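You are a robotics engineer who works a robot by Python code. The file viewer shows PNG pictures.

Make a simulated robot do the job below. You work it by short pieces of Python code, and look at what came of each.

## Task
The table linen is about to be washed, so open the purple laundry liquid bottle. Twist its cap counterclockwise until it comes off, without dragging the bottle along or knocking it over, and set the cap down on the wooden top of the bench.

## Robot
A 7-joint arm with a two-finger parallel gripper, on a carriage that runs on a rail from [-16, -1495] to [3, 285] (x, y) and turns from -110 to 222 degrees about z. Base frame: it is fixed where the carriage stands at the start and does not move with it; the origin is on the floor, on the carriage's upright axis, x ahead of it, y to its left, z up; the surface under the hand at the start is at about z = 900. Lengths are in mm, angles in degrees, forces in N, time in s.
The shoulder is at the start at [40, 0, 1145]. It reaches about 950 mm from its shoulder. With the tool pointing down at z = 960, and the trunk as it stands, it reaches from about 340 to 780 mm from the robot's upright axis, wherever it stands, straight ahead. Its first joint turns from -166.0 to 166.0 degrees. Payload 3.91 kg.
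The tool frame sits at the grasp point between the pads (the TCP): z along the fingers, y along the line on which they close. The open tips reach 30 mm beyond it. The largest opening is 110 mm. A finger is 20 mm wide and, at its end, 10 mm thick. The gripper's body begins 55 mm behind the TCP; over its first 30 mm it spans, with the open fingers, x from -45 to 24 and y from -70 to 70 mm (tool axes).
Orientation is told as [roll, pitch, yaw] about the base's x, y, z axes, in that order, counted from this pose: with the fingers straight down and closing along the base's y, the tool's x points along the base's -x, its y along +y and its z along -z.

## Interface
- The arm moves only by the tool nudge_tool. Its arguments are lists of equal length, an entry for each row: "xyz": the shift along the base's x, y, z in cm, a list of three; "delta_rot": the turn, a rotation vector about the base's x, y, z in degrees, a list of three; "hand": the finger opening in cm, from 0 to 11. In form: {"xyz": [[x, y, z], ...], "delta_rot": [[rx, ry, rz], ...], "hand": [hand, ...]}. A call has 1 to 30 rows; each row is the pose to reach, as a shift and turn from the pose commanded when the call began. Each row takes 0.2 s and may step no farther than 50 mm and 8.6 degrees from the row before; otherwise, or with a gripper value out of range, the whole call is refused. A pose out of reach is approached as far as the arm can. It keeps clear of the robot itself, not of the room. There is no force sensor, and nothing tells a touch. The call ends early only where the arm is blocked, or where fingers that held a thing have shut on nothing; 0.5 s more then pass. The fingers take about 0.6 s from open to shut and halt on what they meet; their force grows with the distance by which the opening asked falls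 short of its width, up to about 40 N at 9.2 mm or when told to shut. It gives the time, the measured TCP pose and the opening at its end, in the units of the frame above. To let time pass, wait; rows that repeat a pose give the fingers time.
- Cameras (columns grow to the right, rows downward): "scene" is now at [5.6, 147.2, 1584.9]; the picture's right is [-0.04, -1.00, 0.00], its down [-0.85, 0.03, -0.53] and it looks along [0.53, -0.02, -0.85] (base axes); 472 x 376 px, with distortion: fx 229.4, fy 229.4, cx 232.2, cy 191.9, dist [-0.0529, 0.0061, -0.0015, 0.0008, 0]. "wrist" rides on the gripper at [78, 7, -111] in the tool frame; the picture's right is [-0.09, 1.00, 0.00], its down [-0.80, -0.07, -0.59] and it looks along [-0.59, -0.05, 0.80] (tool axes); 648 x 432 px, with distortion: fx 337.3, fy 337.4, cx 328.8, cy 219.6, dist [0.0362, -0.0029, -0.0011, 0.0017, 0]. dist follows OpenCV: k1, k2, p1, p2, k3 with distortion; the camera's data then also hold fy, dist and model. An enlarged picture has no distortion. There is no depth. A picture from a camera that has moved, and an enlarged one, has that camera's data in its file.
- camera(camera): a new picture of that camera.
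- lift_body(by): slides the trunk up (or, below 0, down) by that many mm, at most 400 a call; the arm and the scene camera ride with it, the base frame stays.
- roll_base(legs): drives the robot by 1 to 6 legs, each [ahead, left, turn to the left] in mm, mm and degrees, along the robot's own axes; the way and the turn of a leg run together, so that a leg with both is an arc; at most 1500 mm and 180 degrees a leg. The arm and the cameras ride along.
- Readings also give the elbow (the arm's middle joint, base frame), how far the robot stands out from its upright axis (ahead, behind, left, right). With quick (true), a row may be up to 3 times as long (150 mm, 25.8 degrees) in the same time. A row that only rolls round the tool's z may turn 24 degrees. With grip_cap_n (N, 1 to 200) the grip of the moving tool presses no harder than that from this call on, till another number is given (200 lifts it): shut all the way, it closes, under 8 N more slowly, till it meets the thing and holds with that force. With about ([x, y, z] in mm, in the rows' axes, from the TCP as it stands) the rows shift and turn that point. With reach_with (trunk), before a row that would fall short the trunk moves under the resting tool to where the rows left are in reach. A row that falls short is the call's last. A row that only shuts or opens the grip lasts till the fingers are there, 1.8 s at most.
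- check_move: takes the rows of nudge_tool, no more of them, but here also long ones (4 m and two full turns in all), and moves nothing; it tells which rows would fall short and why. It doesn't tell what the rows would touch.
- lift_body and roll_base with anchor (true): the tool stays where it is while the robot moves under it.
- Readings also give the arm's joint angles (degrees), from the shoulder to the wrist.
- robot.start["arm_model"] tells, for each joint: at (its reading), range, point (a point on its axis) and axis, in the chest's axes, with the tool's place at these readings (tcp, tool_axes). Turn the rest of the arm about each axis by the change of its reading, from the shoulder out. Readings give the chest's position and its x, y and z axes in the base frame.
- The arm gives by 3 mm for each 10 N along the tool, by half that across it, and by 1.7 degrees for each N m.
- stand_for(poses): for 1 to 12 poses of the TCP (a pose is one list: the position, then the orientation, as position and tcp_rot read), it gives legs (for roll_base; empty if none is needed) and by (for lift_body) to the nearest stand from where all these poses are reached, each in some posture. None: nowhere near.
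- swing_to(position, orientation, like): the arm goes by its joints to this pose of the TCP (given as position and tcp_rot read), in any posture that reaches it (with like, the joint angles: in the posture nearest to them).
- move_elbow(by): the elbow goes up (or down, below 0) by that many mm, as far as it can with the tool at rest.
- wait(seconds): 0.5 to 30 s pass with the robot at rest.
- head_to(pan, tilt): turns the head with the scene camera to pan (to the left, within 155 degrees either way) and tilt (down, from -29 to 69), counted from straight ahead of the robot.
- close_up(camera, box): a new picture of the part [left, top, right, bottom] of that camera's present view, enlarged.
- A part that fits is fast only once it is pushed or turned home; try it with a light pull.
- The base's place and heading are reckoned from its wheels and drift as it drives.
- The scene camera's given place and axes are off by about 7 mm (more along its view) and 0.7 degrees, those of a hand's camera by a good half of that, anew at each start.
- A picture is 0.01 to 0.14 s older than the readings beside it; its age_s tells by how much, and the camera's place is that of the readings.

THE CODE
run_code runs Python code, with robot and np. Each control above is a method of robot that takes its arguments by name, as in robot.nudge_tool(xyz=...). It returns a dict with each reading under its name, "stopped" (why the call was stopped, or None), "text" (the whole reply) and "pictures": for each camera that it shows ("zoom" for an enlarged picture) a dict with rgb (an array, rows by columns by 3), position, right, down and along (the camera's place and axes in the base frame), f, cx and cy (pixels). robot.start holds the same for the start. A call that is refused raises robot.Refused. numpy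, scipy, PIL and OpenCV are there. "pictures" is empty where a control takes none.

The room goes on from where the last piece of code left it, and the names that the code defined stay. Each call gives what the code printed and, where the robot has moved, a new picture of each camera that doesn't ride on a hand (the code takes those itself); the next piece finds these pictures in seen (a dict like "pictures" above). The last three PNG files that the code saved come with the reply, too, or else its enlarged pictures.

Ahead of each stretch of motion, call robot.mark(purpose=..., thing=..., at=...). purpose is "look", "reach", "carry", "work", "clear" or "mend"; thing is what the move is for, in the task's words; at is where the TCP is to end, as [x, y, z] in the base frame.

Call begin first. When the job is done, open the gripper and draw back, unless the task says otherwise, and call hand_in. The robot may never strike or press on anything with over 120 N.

Request:
begin()

```text
The code runs in /workdir/runs/start0.
time: 0.0
position: [334.0, -307.9, 1294.3]
tcp_rot: [0.0, -0.1, -0.1]
gripper_width: 110.1
joint angles: [50.0, 4.0, 3.9, 95.5, -0.3, 80.5, -46.1]
elbow: [85.5, -49.5, 1521.4]
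trunk travel left (down, up): [-590.0, 0.0]
robot x, y, heading: [-3.5, -0.0, -0.2]
stands out: [389.0, 209.0, 496.0, 1706.0]
chest position: [-0.1, -0.2, 1144.6]
chest axes: [[1.0, 0.0, 0.0], [0.0, 1.0, 0.0], [0.0, 0.0, 1.0]]
head pan, tilt: [-2.2, 58.1]
at 0 s; pictures: scene
```

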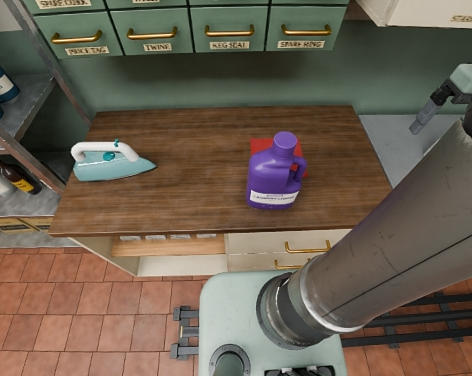

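```python
print({k:v for k,v in robot.start.items() if k not in('pictures',)})
from PIL import Image
def save(p,name,s=1):
    im=Image.fromarray(p['rgb'])
    if s!=1: im=im.resize((int(im.width*s),int(im.height*s)),Image.LANCZOS)
    im.save(name)
r=robot.close_up(camera='scene',box=[225,115,335,220]); z1=r['pictures']['zoom']; save(z1,'z1.png')
print({k:v for k,v in z1.items() if k!='rgb'}, z1['rgb'].shape)
r=robot.camera(camera='wrist'); w0=r['pictures']['wrist']; save(w0,'w0.png')
print({k:v for k,v in w0.items() if k!='rgb'})
r=robot.camera(camera='scene'); s0=r['pictures']['scene']; save(s0,'s0.png',2.5)
print({k:v for k,v in s0.items() if k!='rgb'})
```

```text
{'stopped': None, 'text': 'time: 0.0\nposition: [334.0, -307.9, 1294.3]\ntcp_rot: [0.0, -0.1, -0.1]\ngripper_width: 110.1\njoint angles: [50.0, 4.0, 3.9, 95.5, -0.3, 80.5, -46.1]\nelbow: [85.5, -49.5, 1521.4]\ntrunk travel left (down, up): [-590.0, 0.0]\nrobot x, y, heading: [-3.5, -0.0, -0.2]\nstands out: [389.0, 209.0, 496.0, 1706.0]\nchest position: [-0.1, -0.2, 1144.6]\nchest axes: [[1.0, 0.0, 0.0], [0.0, 1.0, 0.0], [0.0, 0.0, 1.0]]\nhead pan, tilt: [-2.2, 58.1]', 'time': 0.0, 'position': [334.0, -307.9, 1294.3], 'tcp_rot': [0.0, -0.1, -0.1], 'gripper_width': 110.1, 'joint angles': [50.0, 4.0, 3.9, 95.5, -0.3, 80.5, -46.1], 'elbow': [85.5, -49.5, 1521.4], 'trunk travel left (down, up)': [-590.0, 0.0], 'robot x, y, heading': [-3.5, -0.0, -0.2], 'stands out': [389.0, 209.0, 496.0, 1706.0], 'chest position': [-0.1, -0.2, 1144.6], 'chest axes': [[1.0, 0.0, 0.0], [0.0, 1.0, 0.0], [0.0, 0.0, 1.0]], 'head pan, tilt': [-2.2, 58.1], 'arm_model': {'at': [50.02, 4.04, 3.9, 95.49, -0.28, 80.48, -46.07], 'range': [[-164.0, 164.0], [-84.0, 118.0], [-147.0, 147.0], [2.0, 147.0], [-164.0, 164.0], [-115.0, 115.0], [-172.0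, 172.0]], 'point': [[40.0, 0.0, -160.0], [40.0, 0.0, 0.0], [45.2, -6.1, 113.7], [83.3, -47.7, 376.4], [166.3, -134.1, 394.6], [333.8, -308.0, 354.2], [333.8, -308.0, 284.2]], 'axis': [[0.0, 0.0, -1.0], [0.7663, 0.6425, 0.0], [0.0452, -0.0539, 0.9975], [0.7208, 0.6931, 0.0048], [0.6841, -0.7104, -0.1653], [0.7203, 0.6937, 0.0], [0.0, -0.0001, -1.0]], 'slides': [False, False, False, False, False, False, False], 'tcp': [333.8, -308.1, 149.2], 'tool_axes': [[-1.0, 0.0001, 0.0], [0.0001, 1.0, -0.0001], [0.0, -0.0001, -1.0]]}}
{'position': array([   5.6,  147.2, 1584.9]), 'right': array([-0.0381, -0.9993,  0.    ]), 'down': array([-0.8484,  0.0323, -0.5283]), 'along': array([ 0.5279, -0.0201, -0.8491]), 'f': 810.8, 'cx': 64.4, 'cy': 275.4, 'age_s': 0.03} (376, 472, 3)
{'position': array([ 256.1, -301.9, 1405.1]), 'right': array([ 8.810e-02,  9.961e-01, -3.000e-04]), 'down': array([ 0.8003, -0.0706,  0.5955]), 'along': array([ 0.5932, -0.0527, -0.8034]), 'f': 337.3, 'cx': 328.8, 'cy': 219.6, 'fy': 337.4, 'dist': array([ 0.0362, -0.0029, -0.0011,  0.0017,  0.    ]), 'model': 'radial', 'age_s': 0.046}
{'position': array([   5.6,  147.2, 1584.9]), 'right': array([-0.0381, -0.9993,  0.    ]), 'down': array([-0.8484,  0.0323, -0.5283]), 'along': array([ 0.5279, -0.0201, -0.8491]), 'f': 229.4, 'cx': 232.2, 'cy': 191.9, 'fy': 229.4, 'dist': array([-0.0529,  0.0061, -0.0015,  0.0008,  0.    ]), 'model': 'radial', 'age_s': 0.03}
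at 0 s; pictures: z1.png, w0.png, s0.png
```

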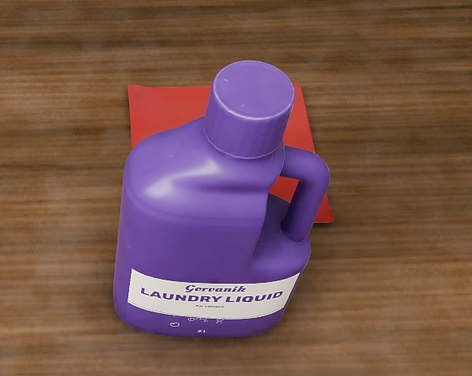

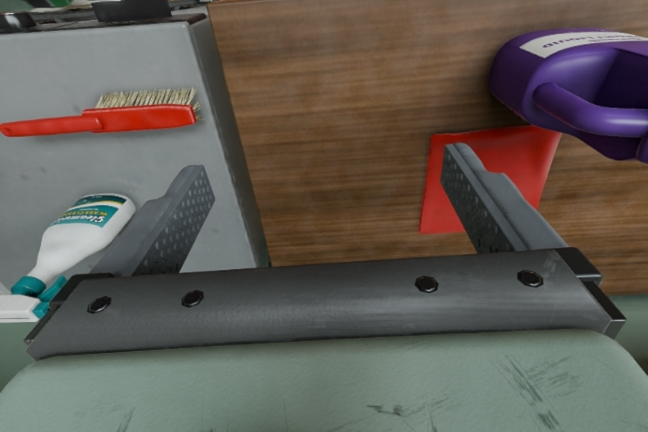

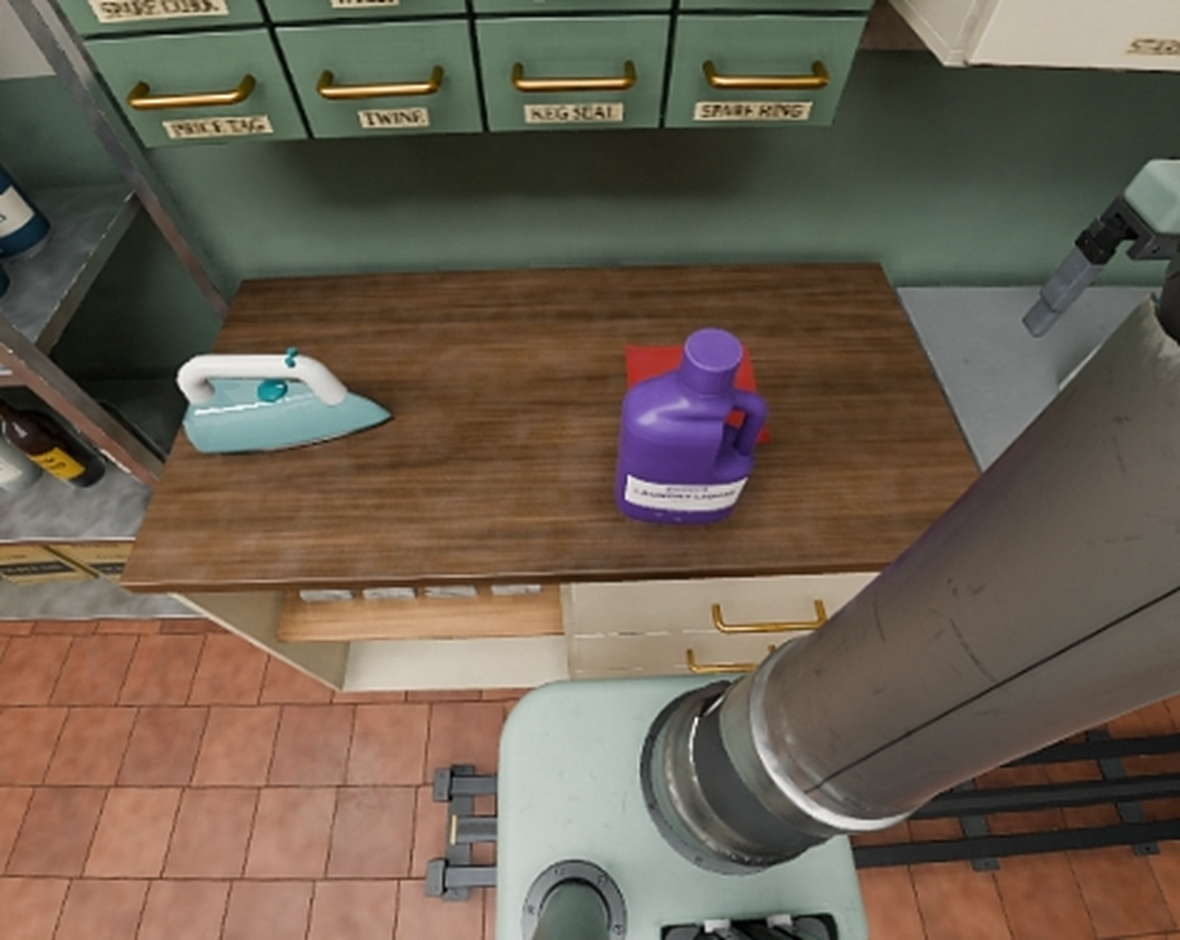

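```python
r=robot.close_up(camera='scene',box=[262,122,310,166]); z2=r['pictures']['zoom']; save(z2,'z2.png',2)
print({k:v for k,v in z2.items() if k!='rgb'}, z2['rgb'].shape)
r=robot.close_up(camera='wrist',box=[400,0,648,250]); z3=r['pictures']['zoom']; save(z3,'z3.png',2)
print({k:v for k,v in z3.items() if k!='rgb'}, z3['rgb'].shape)
r=robot.close_up(camera='scene',box=[236,150,316,216]); z4=r['pictures']['zoom']; save(z4,'z4.png',2)
print({k:v for k,v in z4.items() if k!='rgb'}, z4['rgb'].shape)
```

```text
{'position': array([   5.6,  147.2, 1584.9]), 'right': array([-0.0381, -0.9993,  0.    ]), 'down': array([-0.8484,  0.0323, -0.5283]), 'along': array([ 0.5279, -0.0201, -0.8491]), 'f': 1937.8, 'cx': -221.8, 'cy': 595.2, 'age_s': 0.03} (376, 472, 3)
{'position': array([ 256.1, -301.9, 1405.1]), 'right': array([ 8.810e-02,  9.961e-01, -3.000e-04]), 'down': array([ 0.8003, -0.0706,  0.5955]), 'along': array([ 0.5932, -0.0527, -0.8034]), 'f': 598.7, 'cx': 77.7, 'cy': 382.4, 'age_s': 0.046} (436, 648, 3)
{'position': array([   5.6,  147.2, 1584.9]), 'right': array([-0.0381, -0.9993,  0.    ]), 'down': array([-0.8484,  0.0323, -0.5283]), 'along': array([ 0.5279, -0.0201, -0.8491]), 'f': 1298.8, 'cx': -14.1, 'cy': 238.5, 'age_s': 0.03} (376, 472, 3)
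at 0 s; pictures: z2.png, z3.png, z4.png
```

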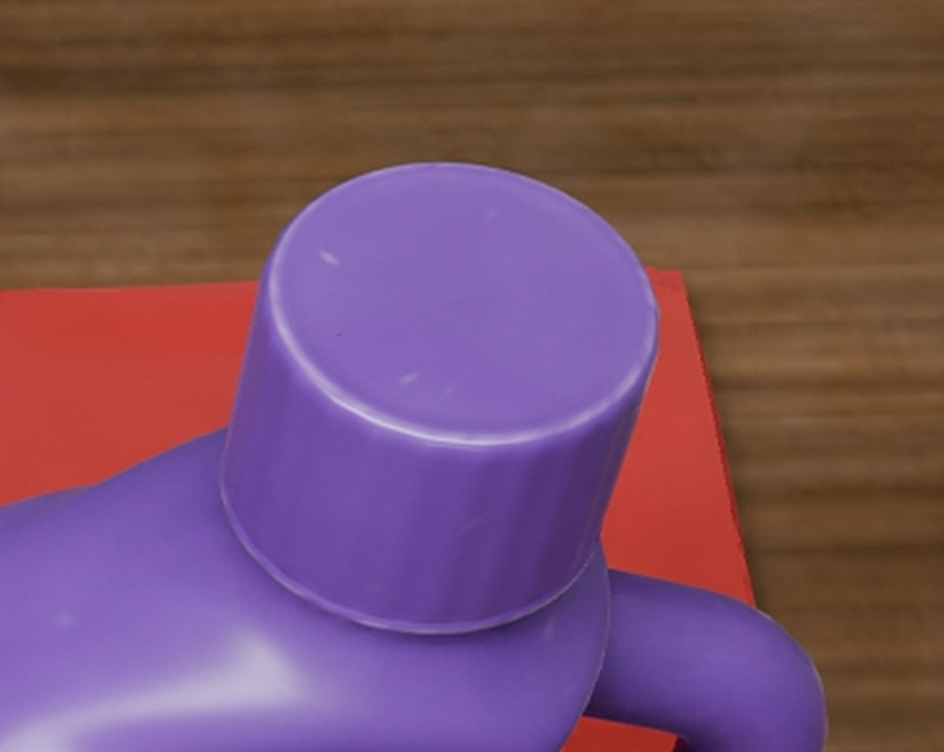

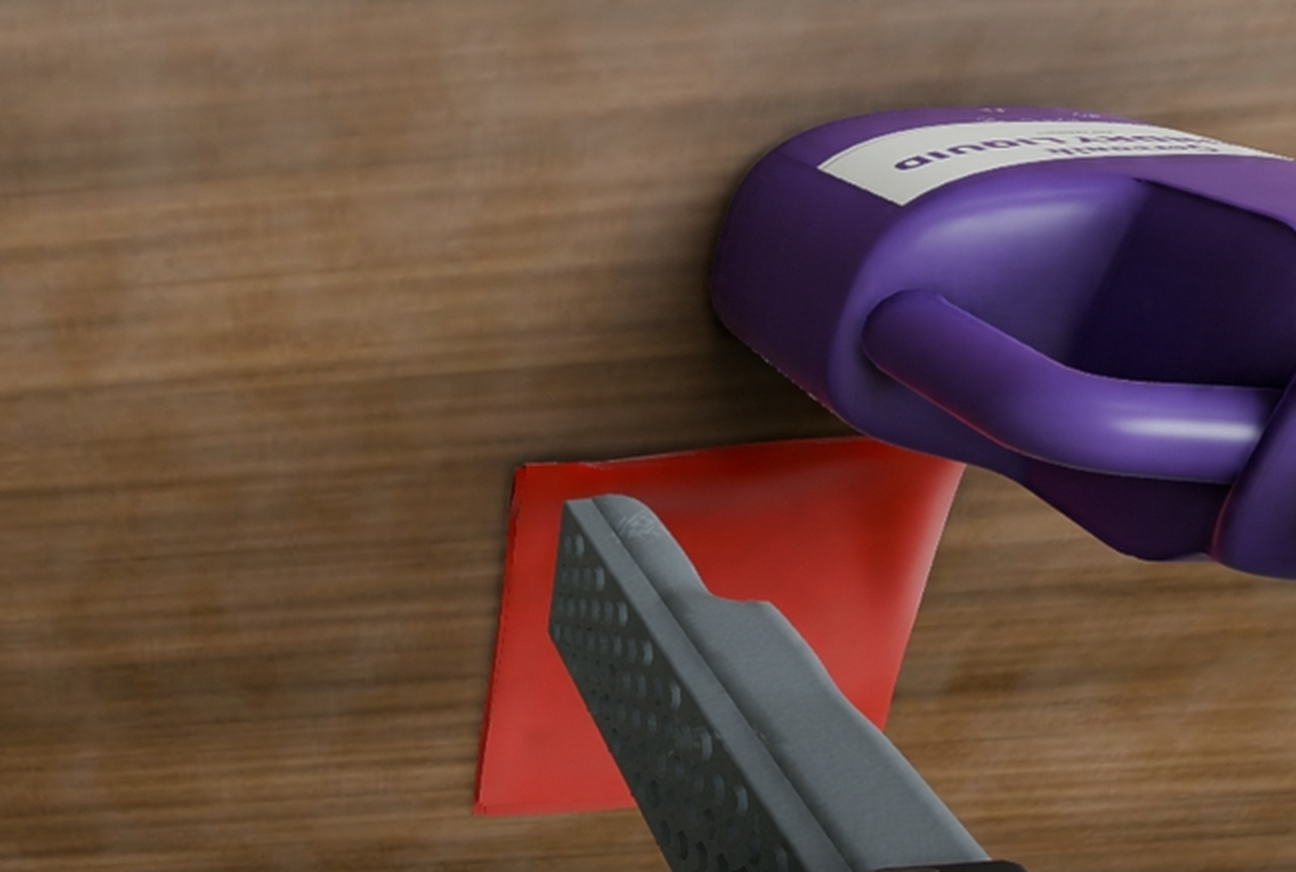

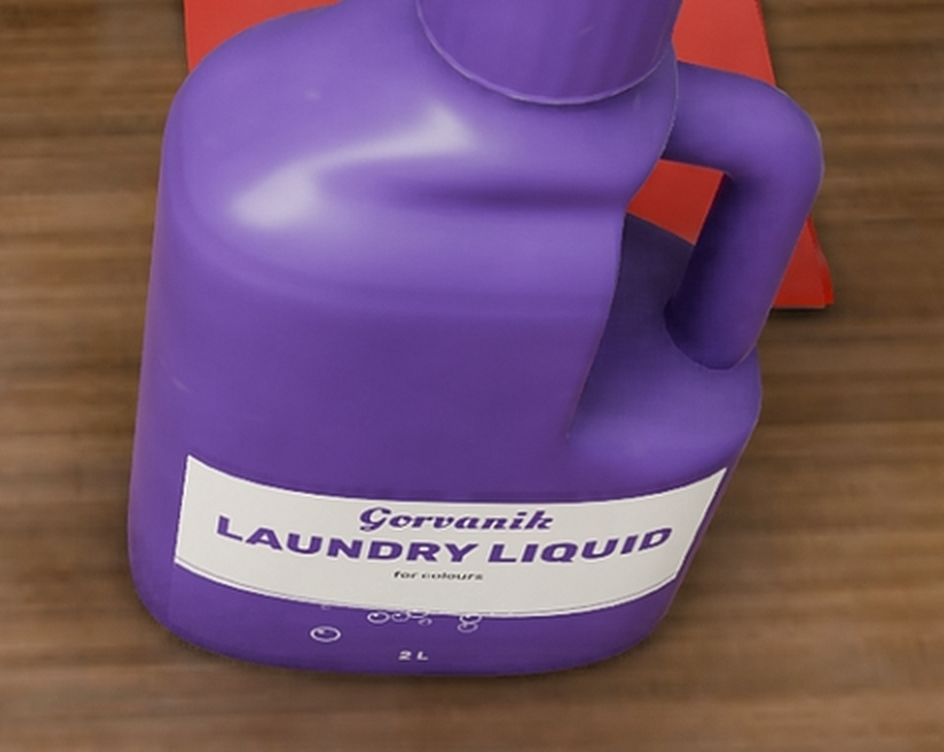

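```python
import cv2
from scipy.optimize import least_squares
def ray(p,u,v,s=1):
    u=(u+0.5)/s-0.5; v=(v+0.5)/s-0.5
    if 'dist' in p:
        K=np.array([[p['f'],0,p['cx']],[0,p['fy'],p['cy']],[0,0,1]])
        x,y=cv2.undistortPoints(np.array([[[u,v]]],float),K,np.array(p['dist']))[0,0]
    else: x=(u-p['cx'])/p['f']; y=(v-p['cy'])/p['f']
    d=p['along']+x*p['right']+y*p['down']; return np.array(p['position']),d/np.linalg.norm(d)
def proj(p,P,s=1):
    P=np.atleast_2d(P)-p['position']; c=np.stack([P@p['right'],P@p['down'],P@p['along']],1)
    if 'dist' in p:
        K=np.array([[p['f'],0,p['cx']],[0,p['fy'],p['cy']],[0,0,1]])
        uv=cv2.projectPoints(c,np.zeros(3),np.zeros(3),K,np.array(p['dist']))[0][:,0]
    else: uv=c[:,:2]/c[:,2:]*p['f']+[p['cx'],p['cy']]
    return (uv+0.5)*s-0.5
def tri(*rs):
    A=sum(np.eye(3)-np.outer(d,d) for o,d in rs); b=sum((np.eye(3)-np.outer(d,d))@o for o,d in rs)
    P=np.linalg.solve(A,b); return P.round(1),[round(float(np.linalg.norm(np.cross(P-o,d))),1) for o,d in rs]
def onz(r,z): o,d=r; return o+d*(z-o[2])/d[2]
print('label TR',tri(ray(z4,727,467,2),ray(z3,903,205,2)))
print('label BR',tri(ray(z4,680,572,2),ray(z3,818,167,2)))
print('cloth FR',tri(ray(z4,832,304,2),ray(z3,517,466,2)))
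print('cloth BR',tri(ray(z2,682,271,2),ray(z3,475,812,2)))
for z in (900,):
  for n,pt in dict(front=(410,674),l=(140,620),r=(660,635)).items(): print(n,onz(ray(z4,*pt,2),z).round(1))
  for pt in [(121,583),(243,281),(881,263),(982,470)]: print('bench',onz(ray(s0,*pt,2.5),z).round(1))
top=[(270,285),(290,222),(350,178),(440,162),(530,180),(610,230),(657,310),(640,372),(570,425),(480,443),(400,428),(330,390),(285,335)]
bot=[(221,490),(240,540),(290,590),(360,624),(440,634),(510,622),(570,587),(598,548)]
def circ(pts):
    pts=np.array(pts)[:,:2]; A=np.c_[2*pts,np.ones(len(pts))]; s=np.linalg.lstsq(A,(pts**2).sum(1),rcond=None)[0]
    r=np.sqrt(s[2]+s[0]**2+s[1]**2); return s[:2].round(1),round(2*r,1),np.std(np.linalg.norm(pts-s[:2],axis=1)).round(2)
for z in (1160,1170,1180,1190,1200): print(z,circ([onz(ray(z2,*p,2),z) for p in top]))
for z in (1120,1130,1140,1150,1160): print('b',z,circ([onz(ray(z2,*p,2),z) for p in bot]))
```

```text
label TR (array([364.3, -70.5, 993.3]), [4.3, 4.3])
label BR (array([364.1, -71.7, 935.6]), [5.1, 5.1])
cloth FR (array([ 489.3, -155.6,  888.1]), [5.2, 5.2])
cloth BR (array([ 694.7, -160.1,  884.1]), [4.6, 4.6])
front [357.9   3.9 900. ]
l [379.1  82.6 900. ]
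r [368.1 -72.5 900. ]
bench [295.5 739.5 900. ]
bench [889.1 740.8 900. ]
bench [ 892.5 -452.8  900. ]
bench [ 426.4 -453.1  900. ]
1160 (array([422.9,  -5.1]), np.float64(57.7), np.float64(0.28))
1170 (array([413. ,  -1.5]), np.float64(56.3), np.float64(0.28))
1180 (array([403.2,   2. ]), np.float64(54.9), np.float64(0.27))
1190 (array([393.4,   5.6]), np.float64(53.6), np.float64(0.26))
1200 (array([383.6,   9.2]), np.float64(52.2), np.float64(0.26))
b 1120 (array([421.6,  -5. ]), np.float64(61.2), np.float64(0.06))
b 1130 (array([412.7,  -1.7]), np.float64(59.9), np.float64(0.06))
b 1140 (array([403.7,   1.6]), np.float64(58.6), np.float64(0.06))
b 1150 (array([394.8,   4.8]), np.float64(57.3), np.float64(0.06))
b 1160 (array([385.8,   8.1]), np.float64(55.9), np.float64(0.06))
at 0 s; pictures: none, as the robot has not moved
```

```python
from scipy.spatial.transform import Rotation as Rot
def ease(n,a=0.2):
    t=(np.arange(n)+0.5)/n; v=np.minimum(1,np.minimum(t,1-t)/a); return np.cumsum(v)/v.sum()
s=ease(24,0.18)
d=np.array([405-334,1+308,1245-1294.3])
xyz=[[d[0]*k/10,d[1]*k/10,d[2]*k**2.5/10] for k in s]
rot=[[0,0,-160*k] for k in s]
print(np.diff(s).max()*160)
r=robot.check_move(xyz=xyz,delta_rot=rot,hand=[11]*24); print(r['text'])
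x2=[list(d/20),list(d/10)]+[[d[0]/10,d[1]/10,(1165-1294.3)/10]]*5
r=robot.check_move(xyz=x2,delta_rot=[[0,0,-80],[0,0,-160],[0,0,-160],[0,0,-80],[0,0,0],[0,0,80],[0,0,165]],hand=[11]*7); print(r)
```

```text
8.120300751879714
every row is in reach
{'stopped': None, 'text': 'every row is in reach', 'every row is in reach': '', 'pictures': {}}
at 0 s; pictures: scene
```

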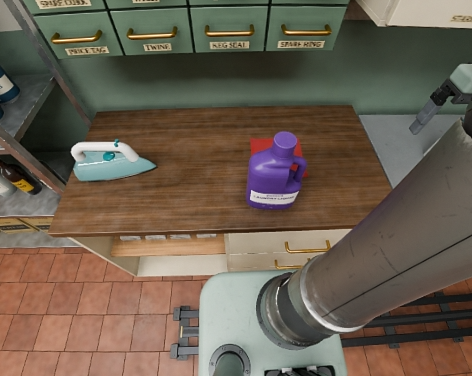

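```python
robot.mark(purpose='reach',thing='cap of the purple laundry liquid bottle',at=[405,1,1165])
r=robot.nudge_tool(xyz=xyz,delta_rot=rot,hand=[11]*24); print(r['text']); R1=r
w1=robot.camera(camera='wrist')['pictures']['wrist']; save(w1,'w1.png',2)
print({k:v for k,v in w1.items() if k!='rgb'})
z5=robot.close_up(camera='scene',box=[225,70,375,220])['pictures']['zoom']; save(z5,'z5.png',2)
print({k:v for k,v in z5.items() if k!='rgb'})
```

```text
time: 5.2
position: [404.0, 0.9, 1245.0]
tcp_rot: [0.1, -0.2, -160.0]
gripper_width: 110.1
joint angles: [33.3, -4.7, 31.5, 112.2, 2.5, 72.0, 157.4]
elbow: [51.1, 14.0, 1524.5]
joints allow a turn about the tool's z of: [10.0, -330.0]
trunk travel left (down, up): [-590.0, 0.0]
robot x, y, heading: [-3.5, -0.0, -0.2]
stands out: [506.0, 209.0, 496.0, 1706.0]
chest position: [-0.1, -0.2, 1144.6]
chest axes: [[1.0, 0.0, 0.0], [0.0, 1.0, 0.0], [0.0, 0.0, 1.0]]
head pan, tilt: [-2.2, 58.1]
{'position': array([ 479.3,   20.8, 1355.1]), 'right': array([ 2.563e-01, -9.666e-01,  7.000e-04]), 'down': array([-0.7764, -0.2055,  0.5958]), 'along': array([-0.5757, -0.1532, -0.8032]), 'f': 337.3, 'cx': 328.8, 'cy': 219.6, 'fy': 337.4, 'dist': array([ 0.0362, -0.0029, -0.0011,  0.0017,  0.    ]), 'model': 'radial', 'age_s': 0.03}
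{'position': array([   5.6,  147.2, 1584.9]), 'right': array([-0.0381, -0.9993,  0.    ]), 'down': array([-0.8484,  0.0323, -0.5283]), 'along': array([ 0.5279, -0.0201, -0.8491]), 'f': 558.4, 'cx': 65.5, 'cy': 306.0, 'age_s': 0.047}
at 5 s; pictures: scene, w1.png, z5.png
```

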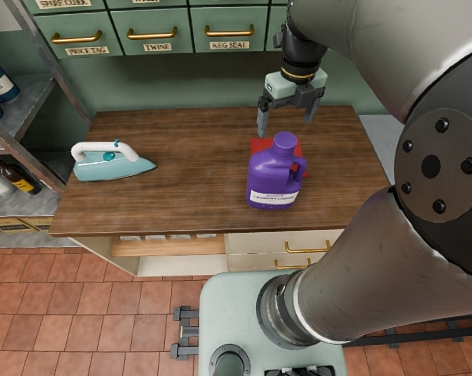

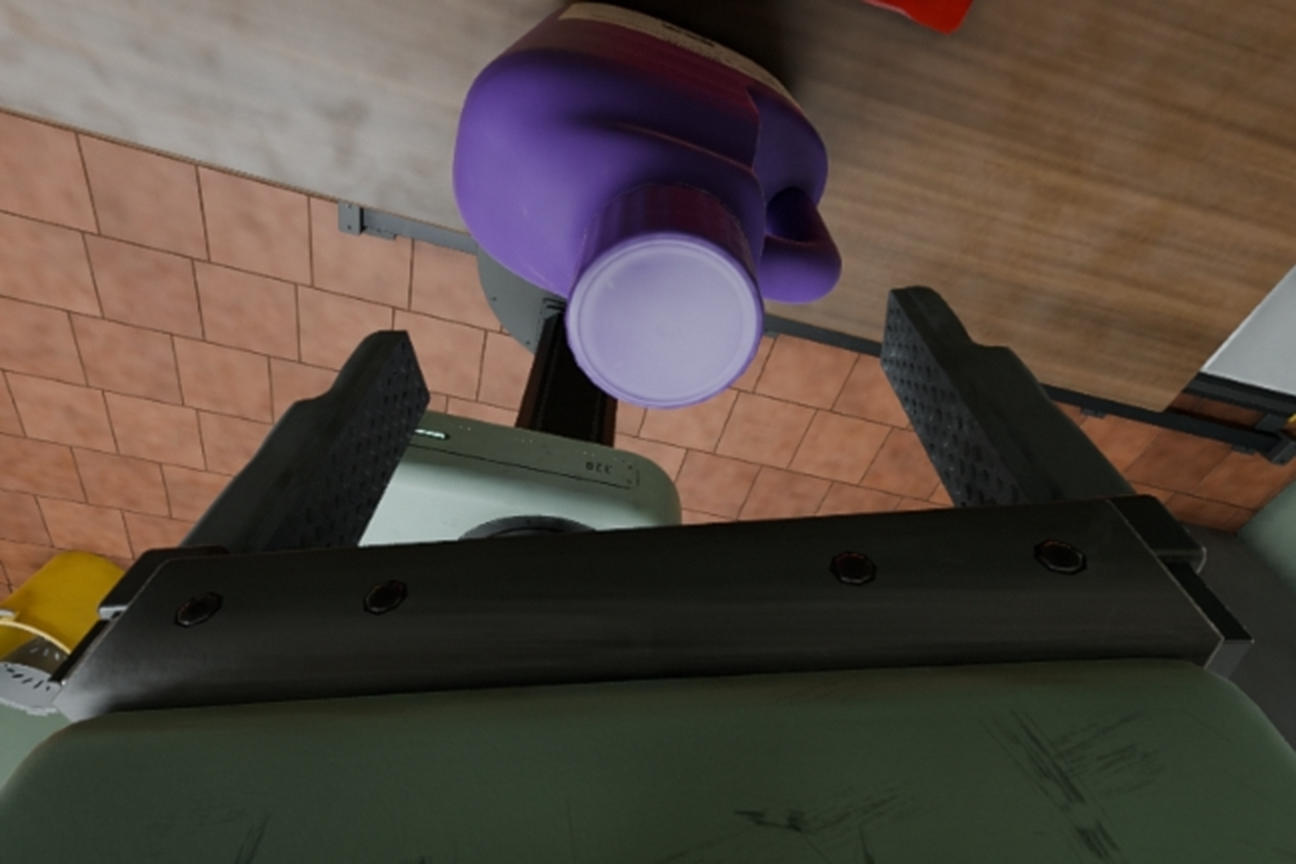

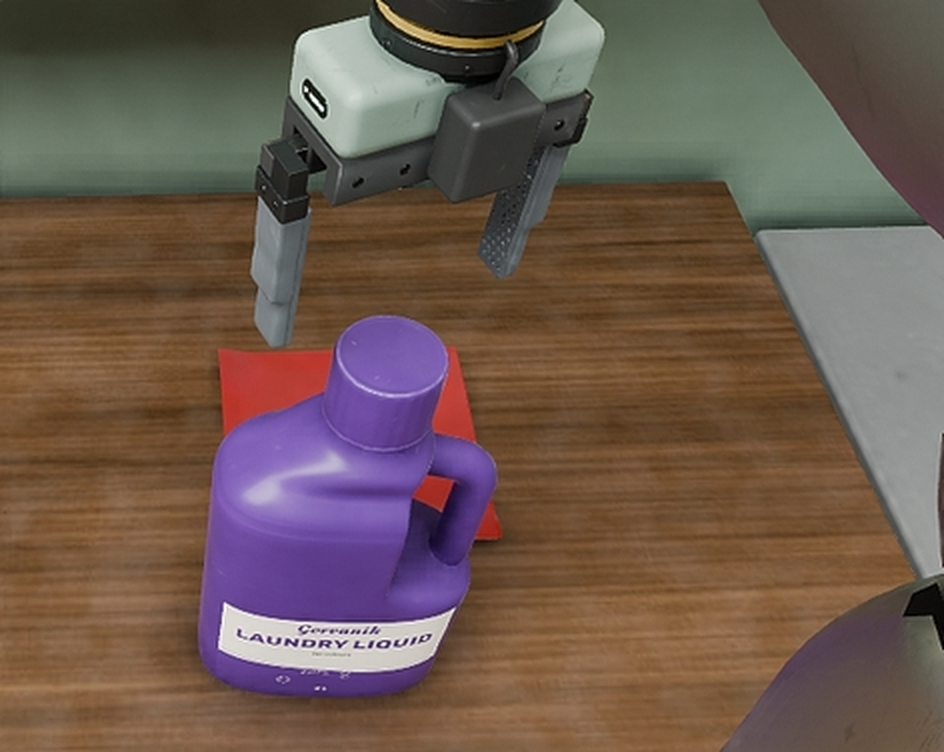

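```python
z6=robot.close_up(camera='wrist',box=[180,60,480,240])['pictures']['zoom']
z7=robot.close_up(camera='scene',box=[250,100,325,160])['pictures']['zoom']
def toolR(r):
    return Rot.from_euler('xyz',r['tcp_rot'],degrees=True).as_matrix()@np.diag([-1,1,-1])
T=toolR(R1); p=np.array(R1['position'])
tips=np.array([p+T@np.array([x,y,30]) for y in (-55,55) for x in (10,-10)])
def draw(pic,P,name,s=2,g=1):
    im=cv2.resize(pic['rgb'],None,fx=s,fy=s,interpolation=cv2.INTER_CUBIC)
    im=(255*(im/255.)**g).astype(np.uint8)
    for u,v in proj(pic,P,s): cv2.circle(im,(int(round(u)),int(round(v))),2,(0,255,0),-1)
    Image.fromarray(im).save(name)
draw(z6,tips,'z6.png',2,0.7); draw(z7,tips,'z7.png',2)
print(proj(z6,tips,2),proj(z7,tips,2))
print(tri(ray(w1,664,322,2),ray(z2,463,300,2)))
```

```text
[[ 120.07999938  501.69028152]
 [ 172.66654362  658.37241612]
 [1170.29038779  415.5651487 ]
 [1148.20190795  584.31565226]] [[197.47131861 402.12310675]
 [246.99896763 474.21901122]
 [709.1767756  248.51185434]
 [766.12705556 314.82837323]]
(array([3.9800e+02, 4.0000e-01, 1.1852e+03]), [3.2, 3.2])
at 5 s; pictures: z6.png, z7.png
```

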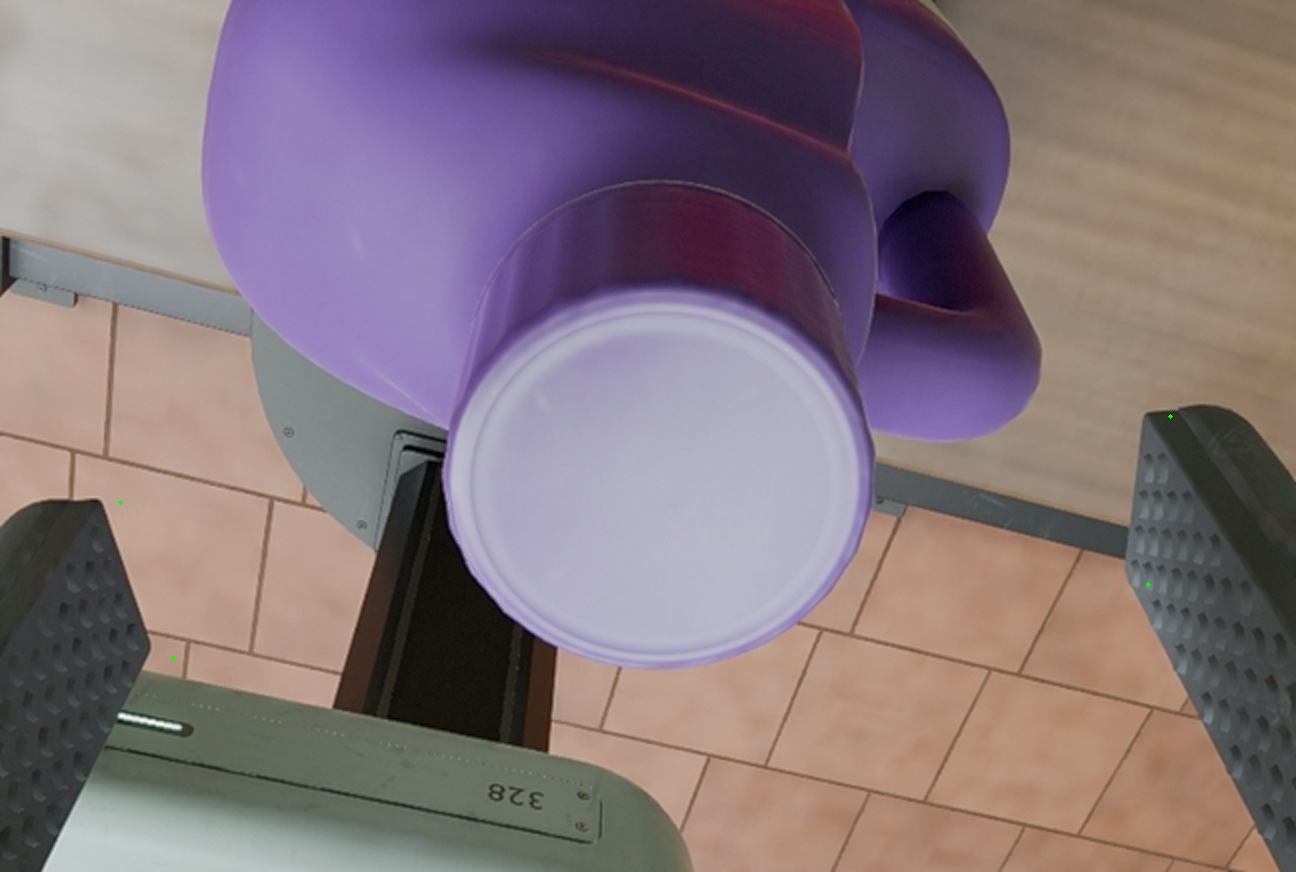

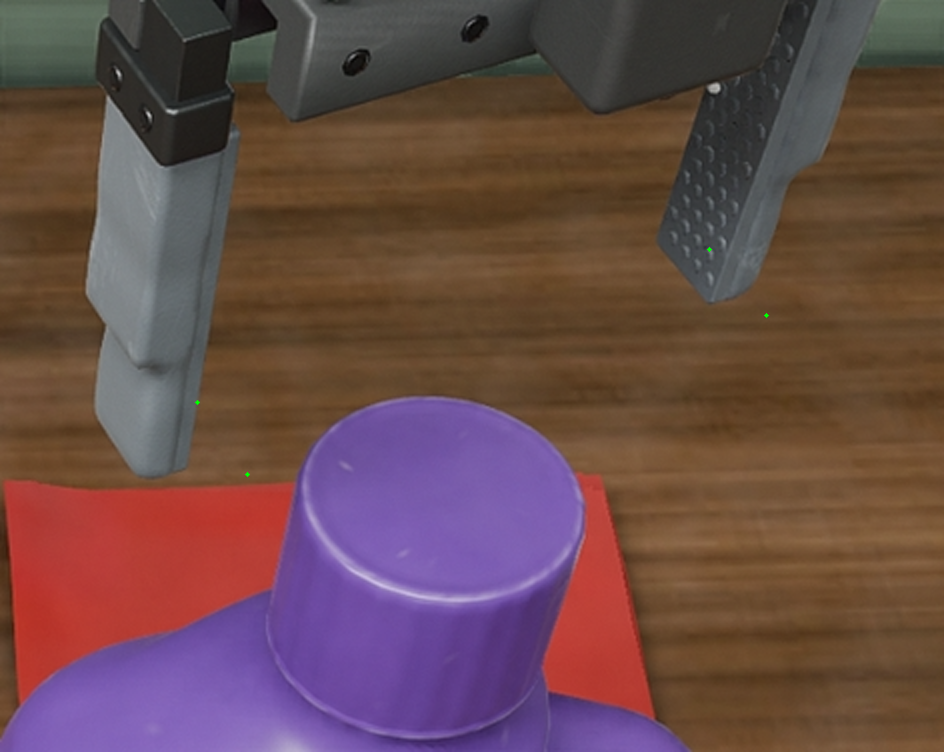

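```python
def corr(p,e):
    q=dict(p); M=np.stack([p['right'],p['down'],p['along']],1)
    M2=M@Rot.from_rotvec(np.radians(e[3:])).as_matrix()
    q['position']=p['position']+M@e[:3]; q['right'],q['down'],q['along']=M2.T; return q
pairs=[[(z4,(727,467),'s'),(z3,(903,205),'w')],[(z4,(680,572),'s'),(z3,(818,167),'w')],
 [(z4,(832,304),'s'),(z3,(517,466),'w'),(w1,(950,33),'w')],[(z2,(682,271),'s'),(z3,(475,812),'w')],
 [(z2,(329,258),'s'),(z6,(541,403),'w')]]
botw=[(480,300),(521,234),(580,196),(655,181),(730,193),(790,232),(832,288)]
topw=[(447,480),(470,565),(540,635),(650,665),(760,644),(835,577),(869,480),(840,390),(770,323),(655,293),(550,322),(478,392)]
def res(x):
    es,ew=x[:6],x[6:12]; cx,cy,zt,zb,rt,rb=x[12:18]; P=x[18:].reshape(-1,3)
    o=[es/[5,5,8,.5,.5,.5],ew/[3,3,4,.3,.3,.3]]
    o.append(((proj(corr(z6,ew),tips,2)-[(101,500),(150,648),(1145,413),(1126,570)])/4).ravel())
    o.append(((proj(corr(z7,es),tips[1:],2)-[(187,467),(657,243),(712,303)])/4).ravel())
    for Q,obs in zip(P,pairs):
        for pic,uv,k in obs: o.append((proj(corr(pic,es if k=='s' else ew),Q,2)[0]-uv)/4)
    o.append([(P[4,2]-zt)/1])
    for pic,e,pts,z,rr,sg in ((z2,es,top,zt,rt,1),(z2,es,bot,zb,rb,.5),(z6,ew,topw,zt,rt,1),(z6,ew,botw,zb,rb,.5)):
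        c=corr(pic,e); o.append([(np.linalg.norm(onz(ray(c,*q,2),z)[:2]-[cx,cy])-rr)/sg for q in pts])
    return np.concatenate(o)
x0=np.r_[np.zeros(12),400,0,1183,1142,27,29,np.array([[364,-70,993],[364,-71,935],[489,-155,890],[694,-160,890],[400,20,1183]]).ravel()]
sol=least_squares(res,x0); x=sol.x
print(sol.cost); print(x[:12].round(2)); print(x[12:18].round(1)); print(x[18:].reshape(-1,3).round(1))
print(np.sqrt(np.diag(np.linalg.inv(sol.jac.T@sol.jac)))[12:].round(1))
ES,EW=x[:6],x[6:12]
```

```text
10.102821788561743
[ 7.87 -1.63  1.64 -0.26  0.27  0.18  1.28  0.73 -0.84 -0.06  0.34  0.17]
[ 395.1   -6.3 1185.5 1146.8   26.8   28.7]
[[ 357.9  -75.1 1007.1]
 [ 357.5  -76.   951.1]
 [ 477.  -157.2  907.7]
 [ 672.7 -162.1  907.1]
 [ 403.8   11.4 1185.6]]
[0.3 0.3 0.6 0.9 0.2 0.3 1.3 1.1 2.5 1.4 1.2 3.1 1.4 1.3 3.8 4.5 1.9 5.6
 0.5 0.4 0.7]
at 5 s; pictures: none, as the robot has not moved
```

```python
CAP=np.array([395.1,-6.3,1183.0])
robot.mark(purpose='reach',thing='cap of the purple laundry liquid bottle',at=list(CAP))
d=CAP-np.array(R1['position']); s=ease(6,0.35)
r=robot.nudge_tool(xyz=[list(d*k/10) for k in s],delta_rot=[[0,0,0]]*6,hand=[11-3.8*k for k in s]); print(r['text']); R2=r
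w2=robot.camera(camera='wrist')['pictures']['wrist']
z8=robot.close_up(camera='scene',box=[250,110,325,170])['pictures']['zoom']
a=np.radians(np.arange(0,360,15))
def ring(c,z,rr): return np.c_[c[0]+rr*np.cos(a),c[1]+rr*np.sin(a),np.full(len(a),z)]
P=np.r_[ring(CAP,1185.5,26.8),ring(CAP,1146.8,28.7)]
draw(corr(w2,EW),P,'w2.png',2,0.7); draw(corr(z8,ES),P,'z8.png',2)
```

```text
time: 7.1
position: [396.6, -7.0, 1182.4]
tcp_rot: [0.3, 0.2, -160.1]
gripper_width: 70.9
joint angles: [33.1, -3.1, 31.0, 121.1, 1.7, 61.3, 157.2]
elbow: [61.7, 11.1, 1526.0]
joints allow a turn about the tool's z of: [10.0, -330.0]
trunk travel left (down, up): [-590.0, 0.0]
robot x, y, heading: [-3.5, -0.0, -0.2]
stands out: [496.0, 209.0, 496.0, 1706.0]
chest position: [-0.2, -0.1, 1144.6]
chest axes: [[1.0, 0.0, 0.0001], [0.0, 1.0, 0.0], [-0.0001, 0.0, 1.0]]
head pan, tilt: [-2.2, 58.1]
at 7 s; pictures: scene, w2.png, z8.png
```

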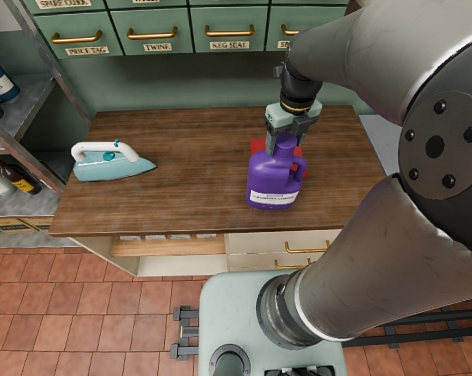

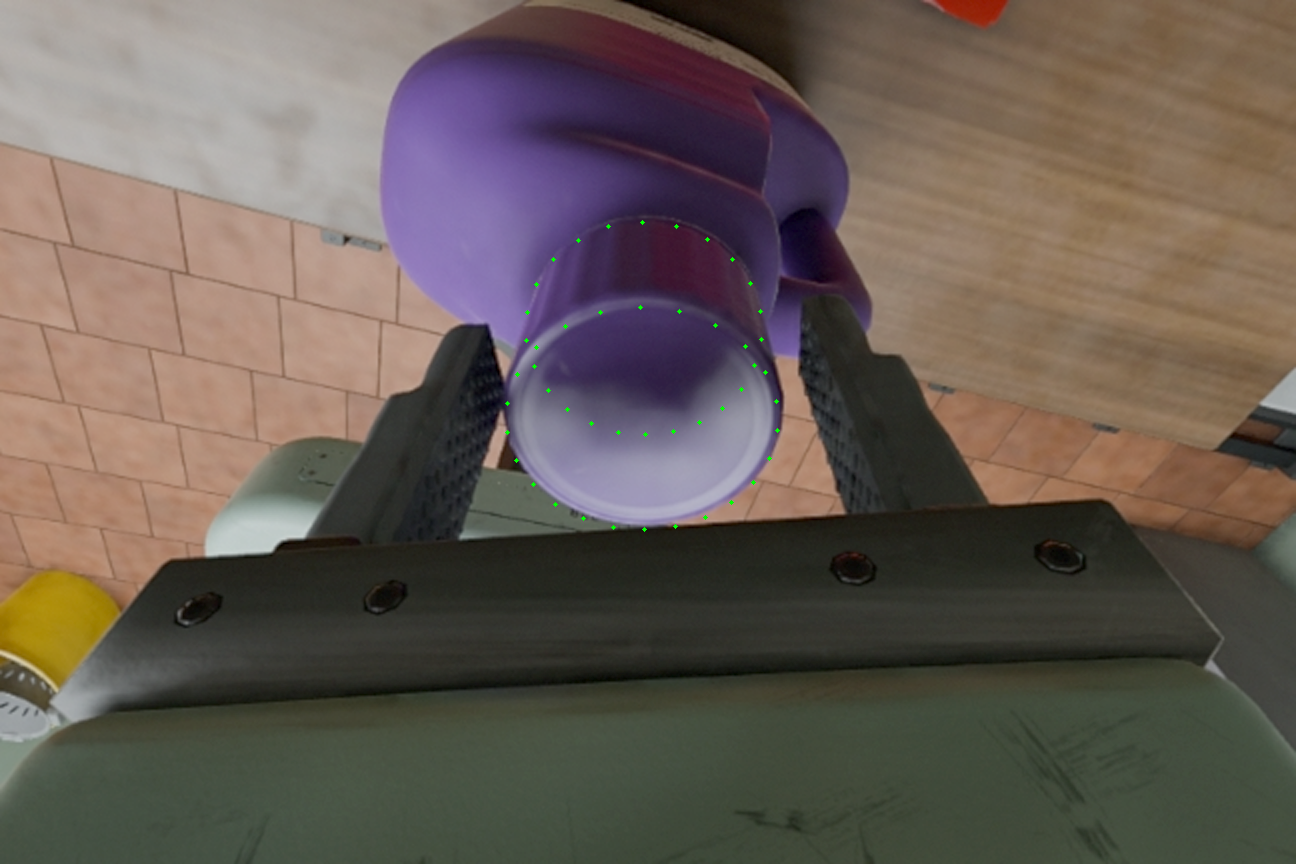

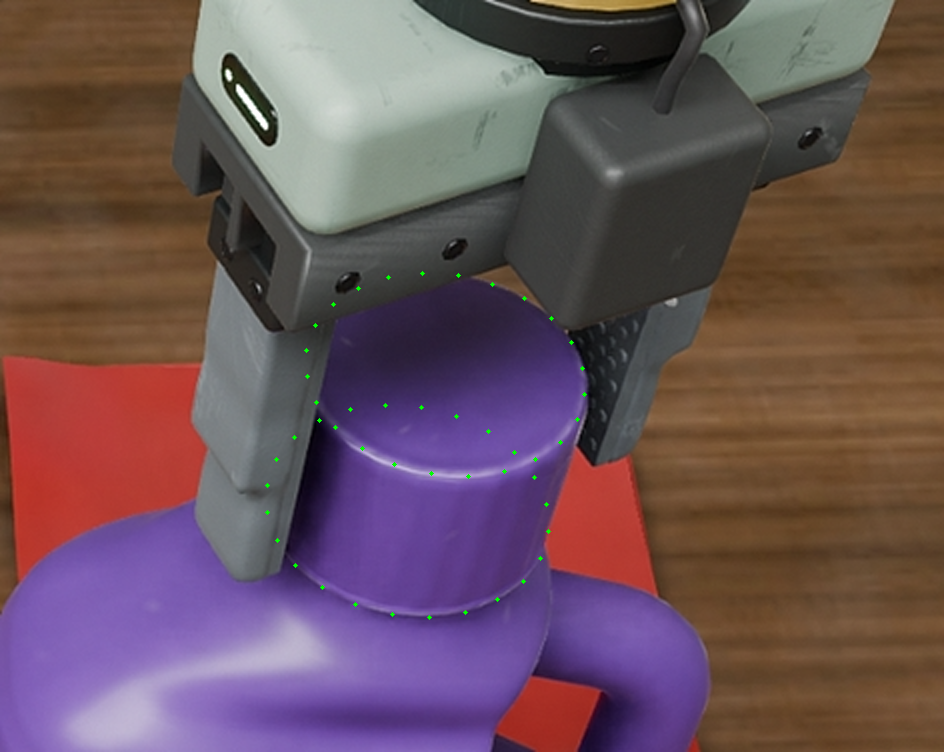

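```python
BOX=[236,140,320,216]
b0=robot.close_up(camera='scene',box=BOX)['pictures']['zoom']
robot.mark(purpose='work',thing='cap of the purple laundry liquid bottle',at=[396,-6,1179])
xyz=[[0,0,0],[0,0,-0.25],[0,0,-0.5]]+[[0,0,-0.5]]*4
rot=[[0,0,k] for k in (0,0,0,3,9,15,20)]
r=robot.nudge_tool(xyz=xyz,delta_rot=rot,hand=[0]*7); print(r['text']); R3=r
w3=robot.camera(camera='wrist')['pictures']['wrist']
b1=robot.close_up(camera='scene',box=BOX)['pictures']['zoom']
Image.fromarray(np.hstack([b0['rgb'],b1['rgb']])).resize((1652,658),Image.LANCZOS).save('cmp.png')
draw(corr(w3,EW),P,'w3.png',2,0.7)
```

```text
time: 9.2
position: [395.8, -5.3, 1182.7]
tcp_rot: [0.2, 0.2, -140.5]
gripper_width: 57.0
joint angles: [31.8, -2.9, 30.0, 120.9, 1.7, 61.4, 137.8]
elbow: [64.2, 9.1, 1526.6]
joints allow a turn about the tool's z of: [30.0, -310.0]
trunk travel left (down, up): [-590.0, 0.0]
robot x, y, heading: [-3.5, -0.0, -0.2]
stands out: [486.0, 209.0, 496.0, 1706.0]
chest position: [-0.6, -0.1, 1144.7]
chest axes: [[1.0, 0.0, 0.0005], [0.0, 1.0, -0.0001], [-0.0005, 0.0001, 1.0]]
head pan, tilt: [-2.2, 58.1]
at 9 s; pictures: scene, cmp.png, w3.png
```

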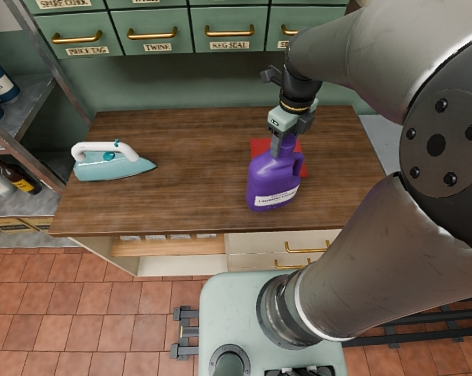

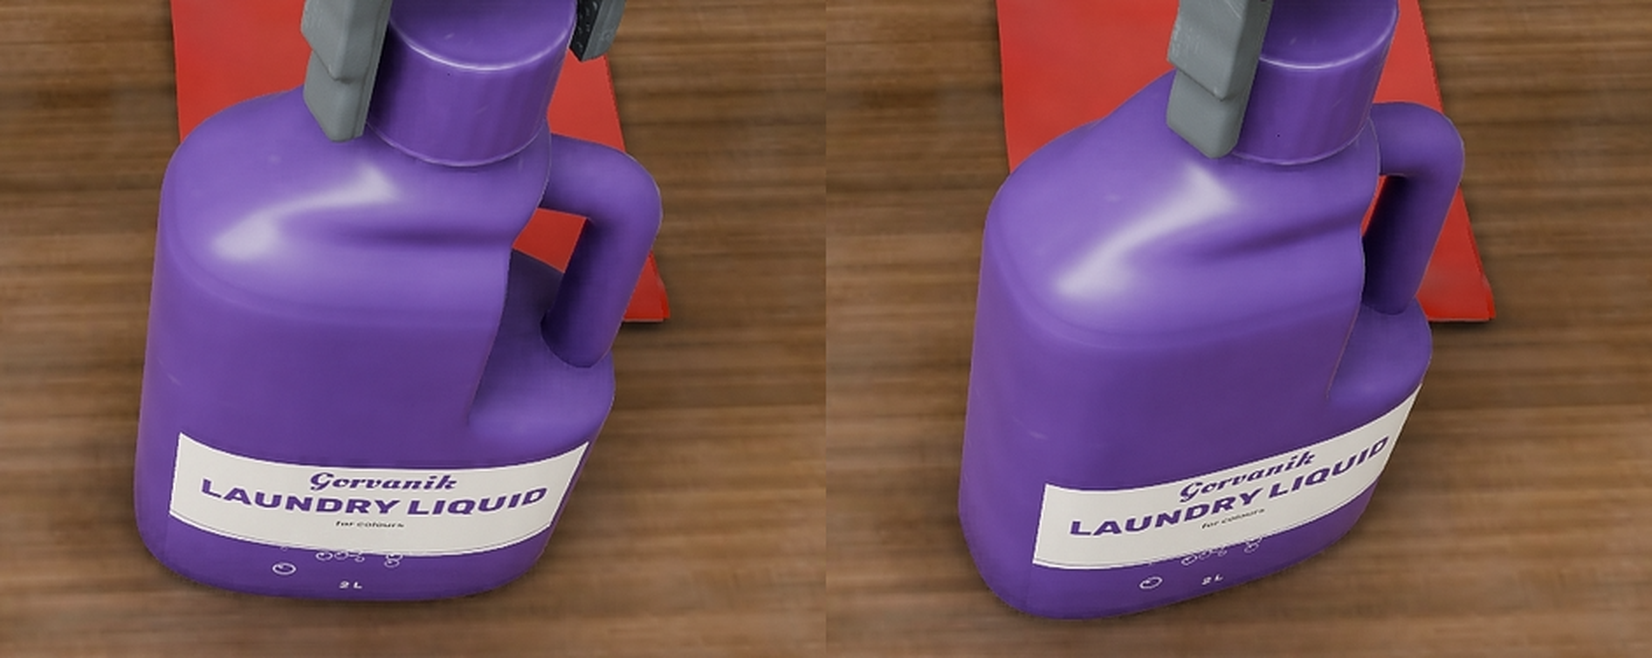

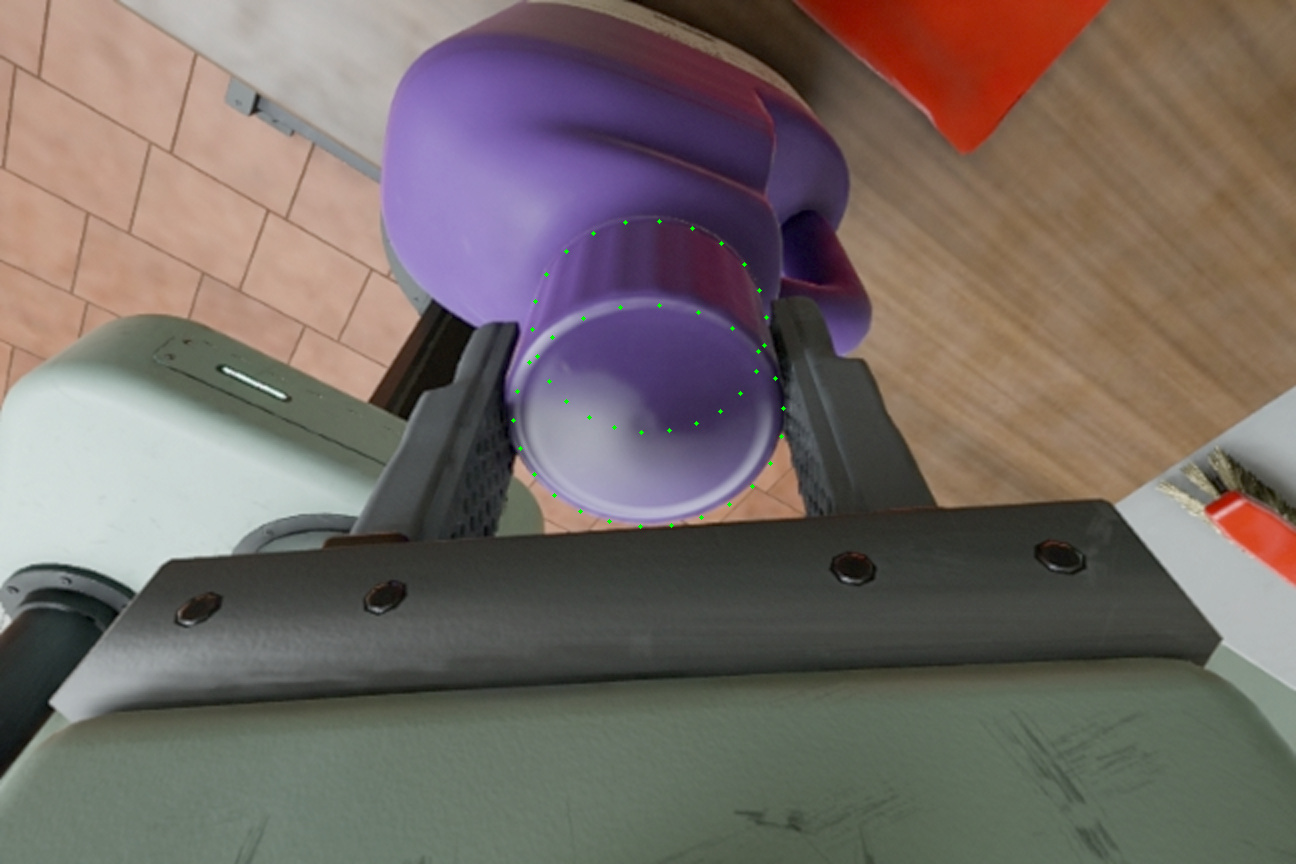

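```python
z9=robot.close_up(camera='wrist',box=[390,0,560,100])['pictures']['zoom']; save(z9,'z9.png',1.5)
z10=robot.close_up(camera='scene',box=[40,90,400,250])['pictures']['zoom']; save(z10,'z10.png',2.5)
```

```text
at 9 s; pictures: z9.png, z10.png
```

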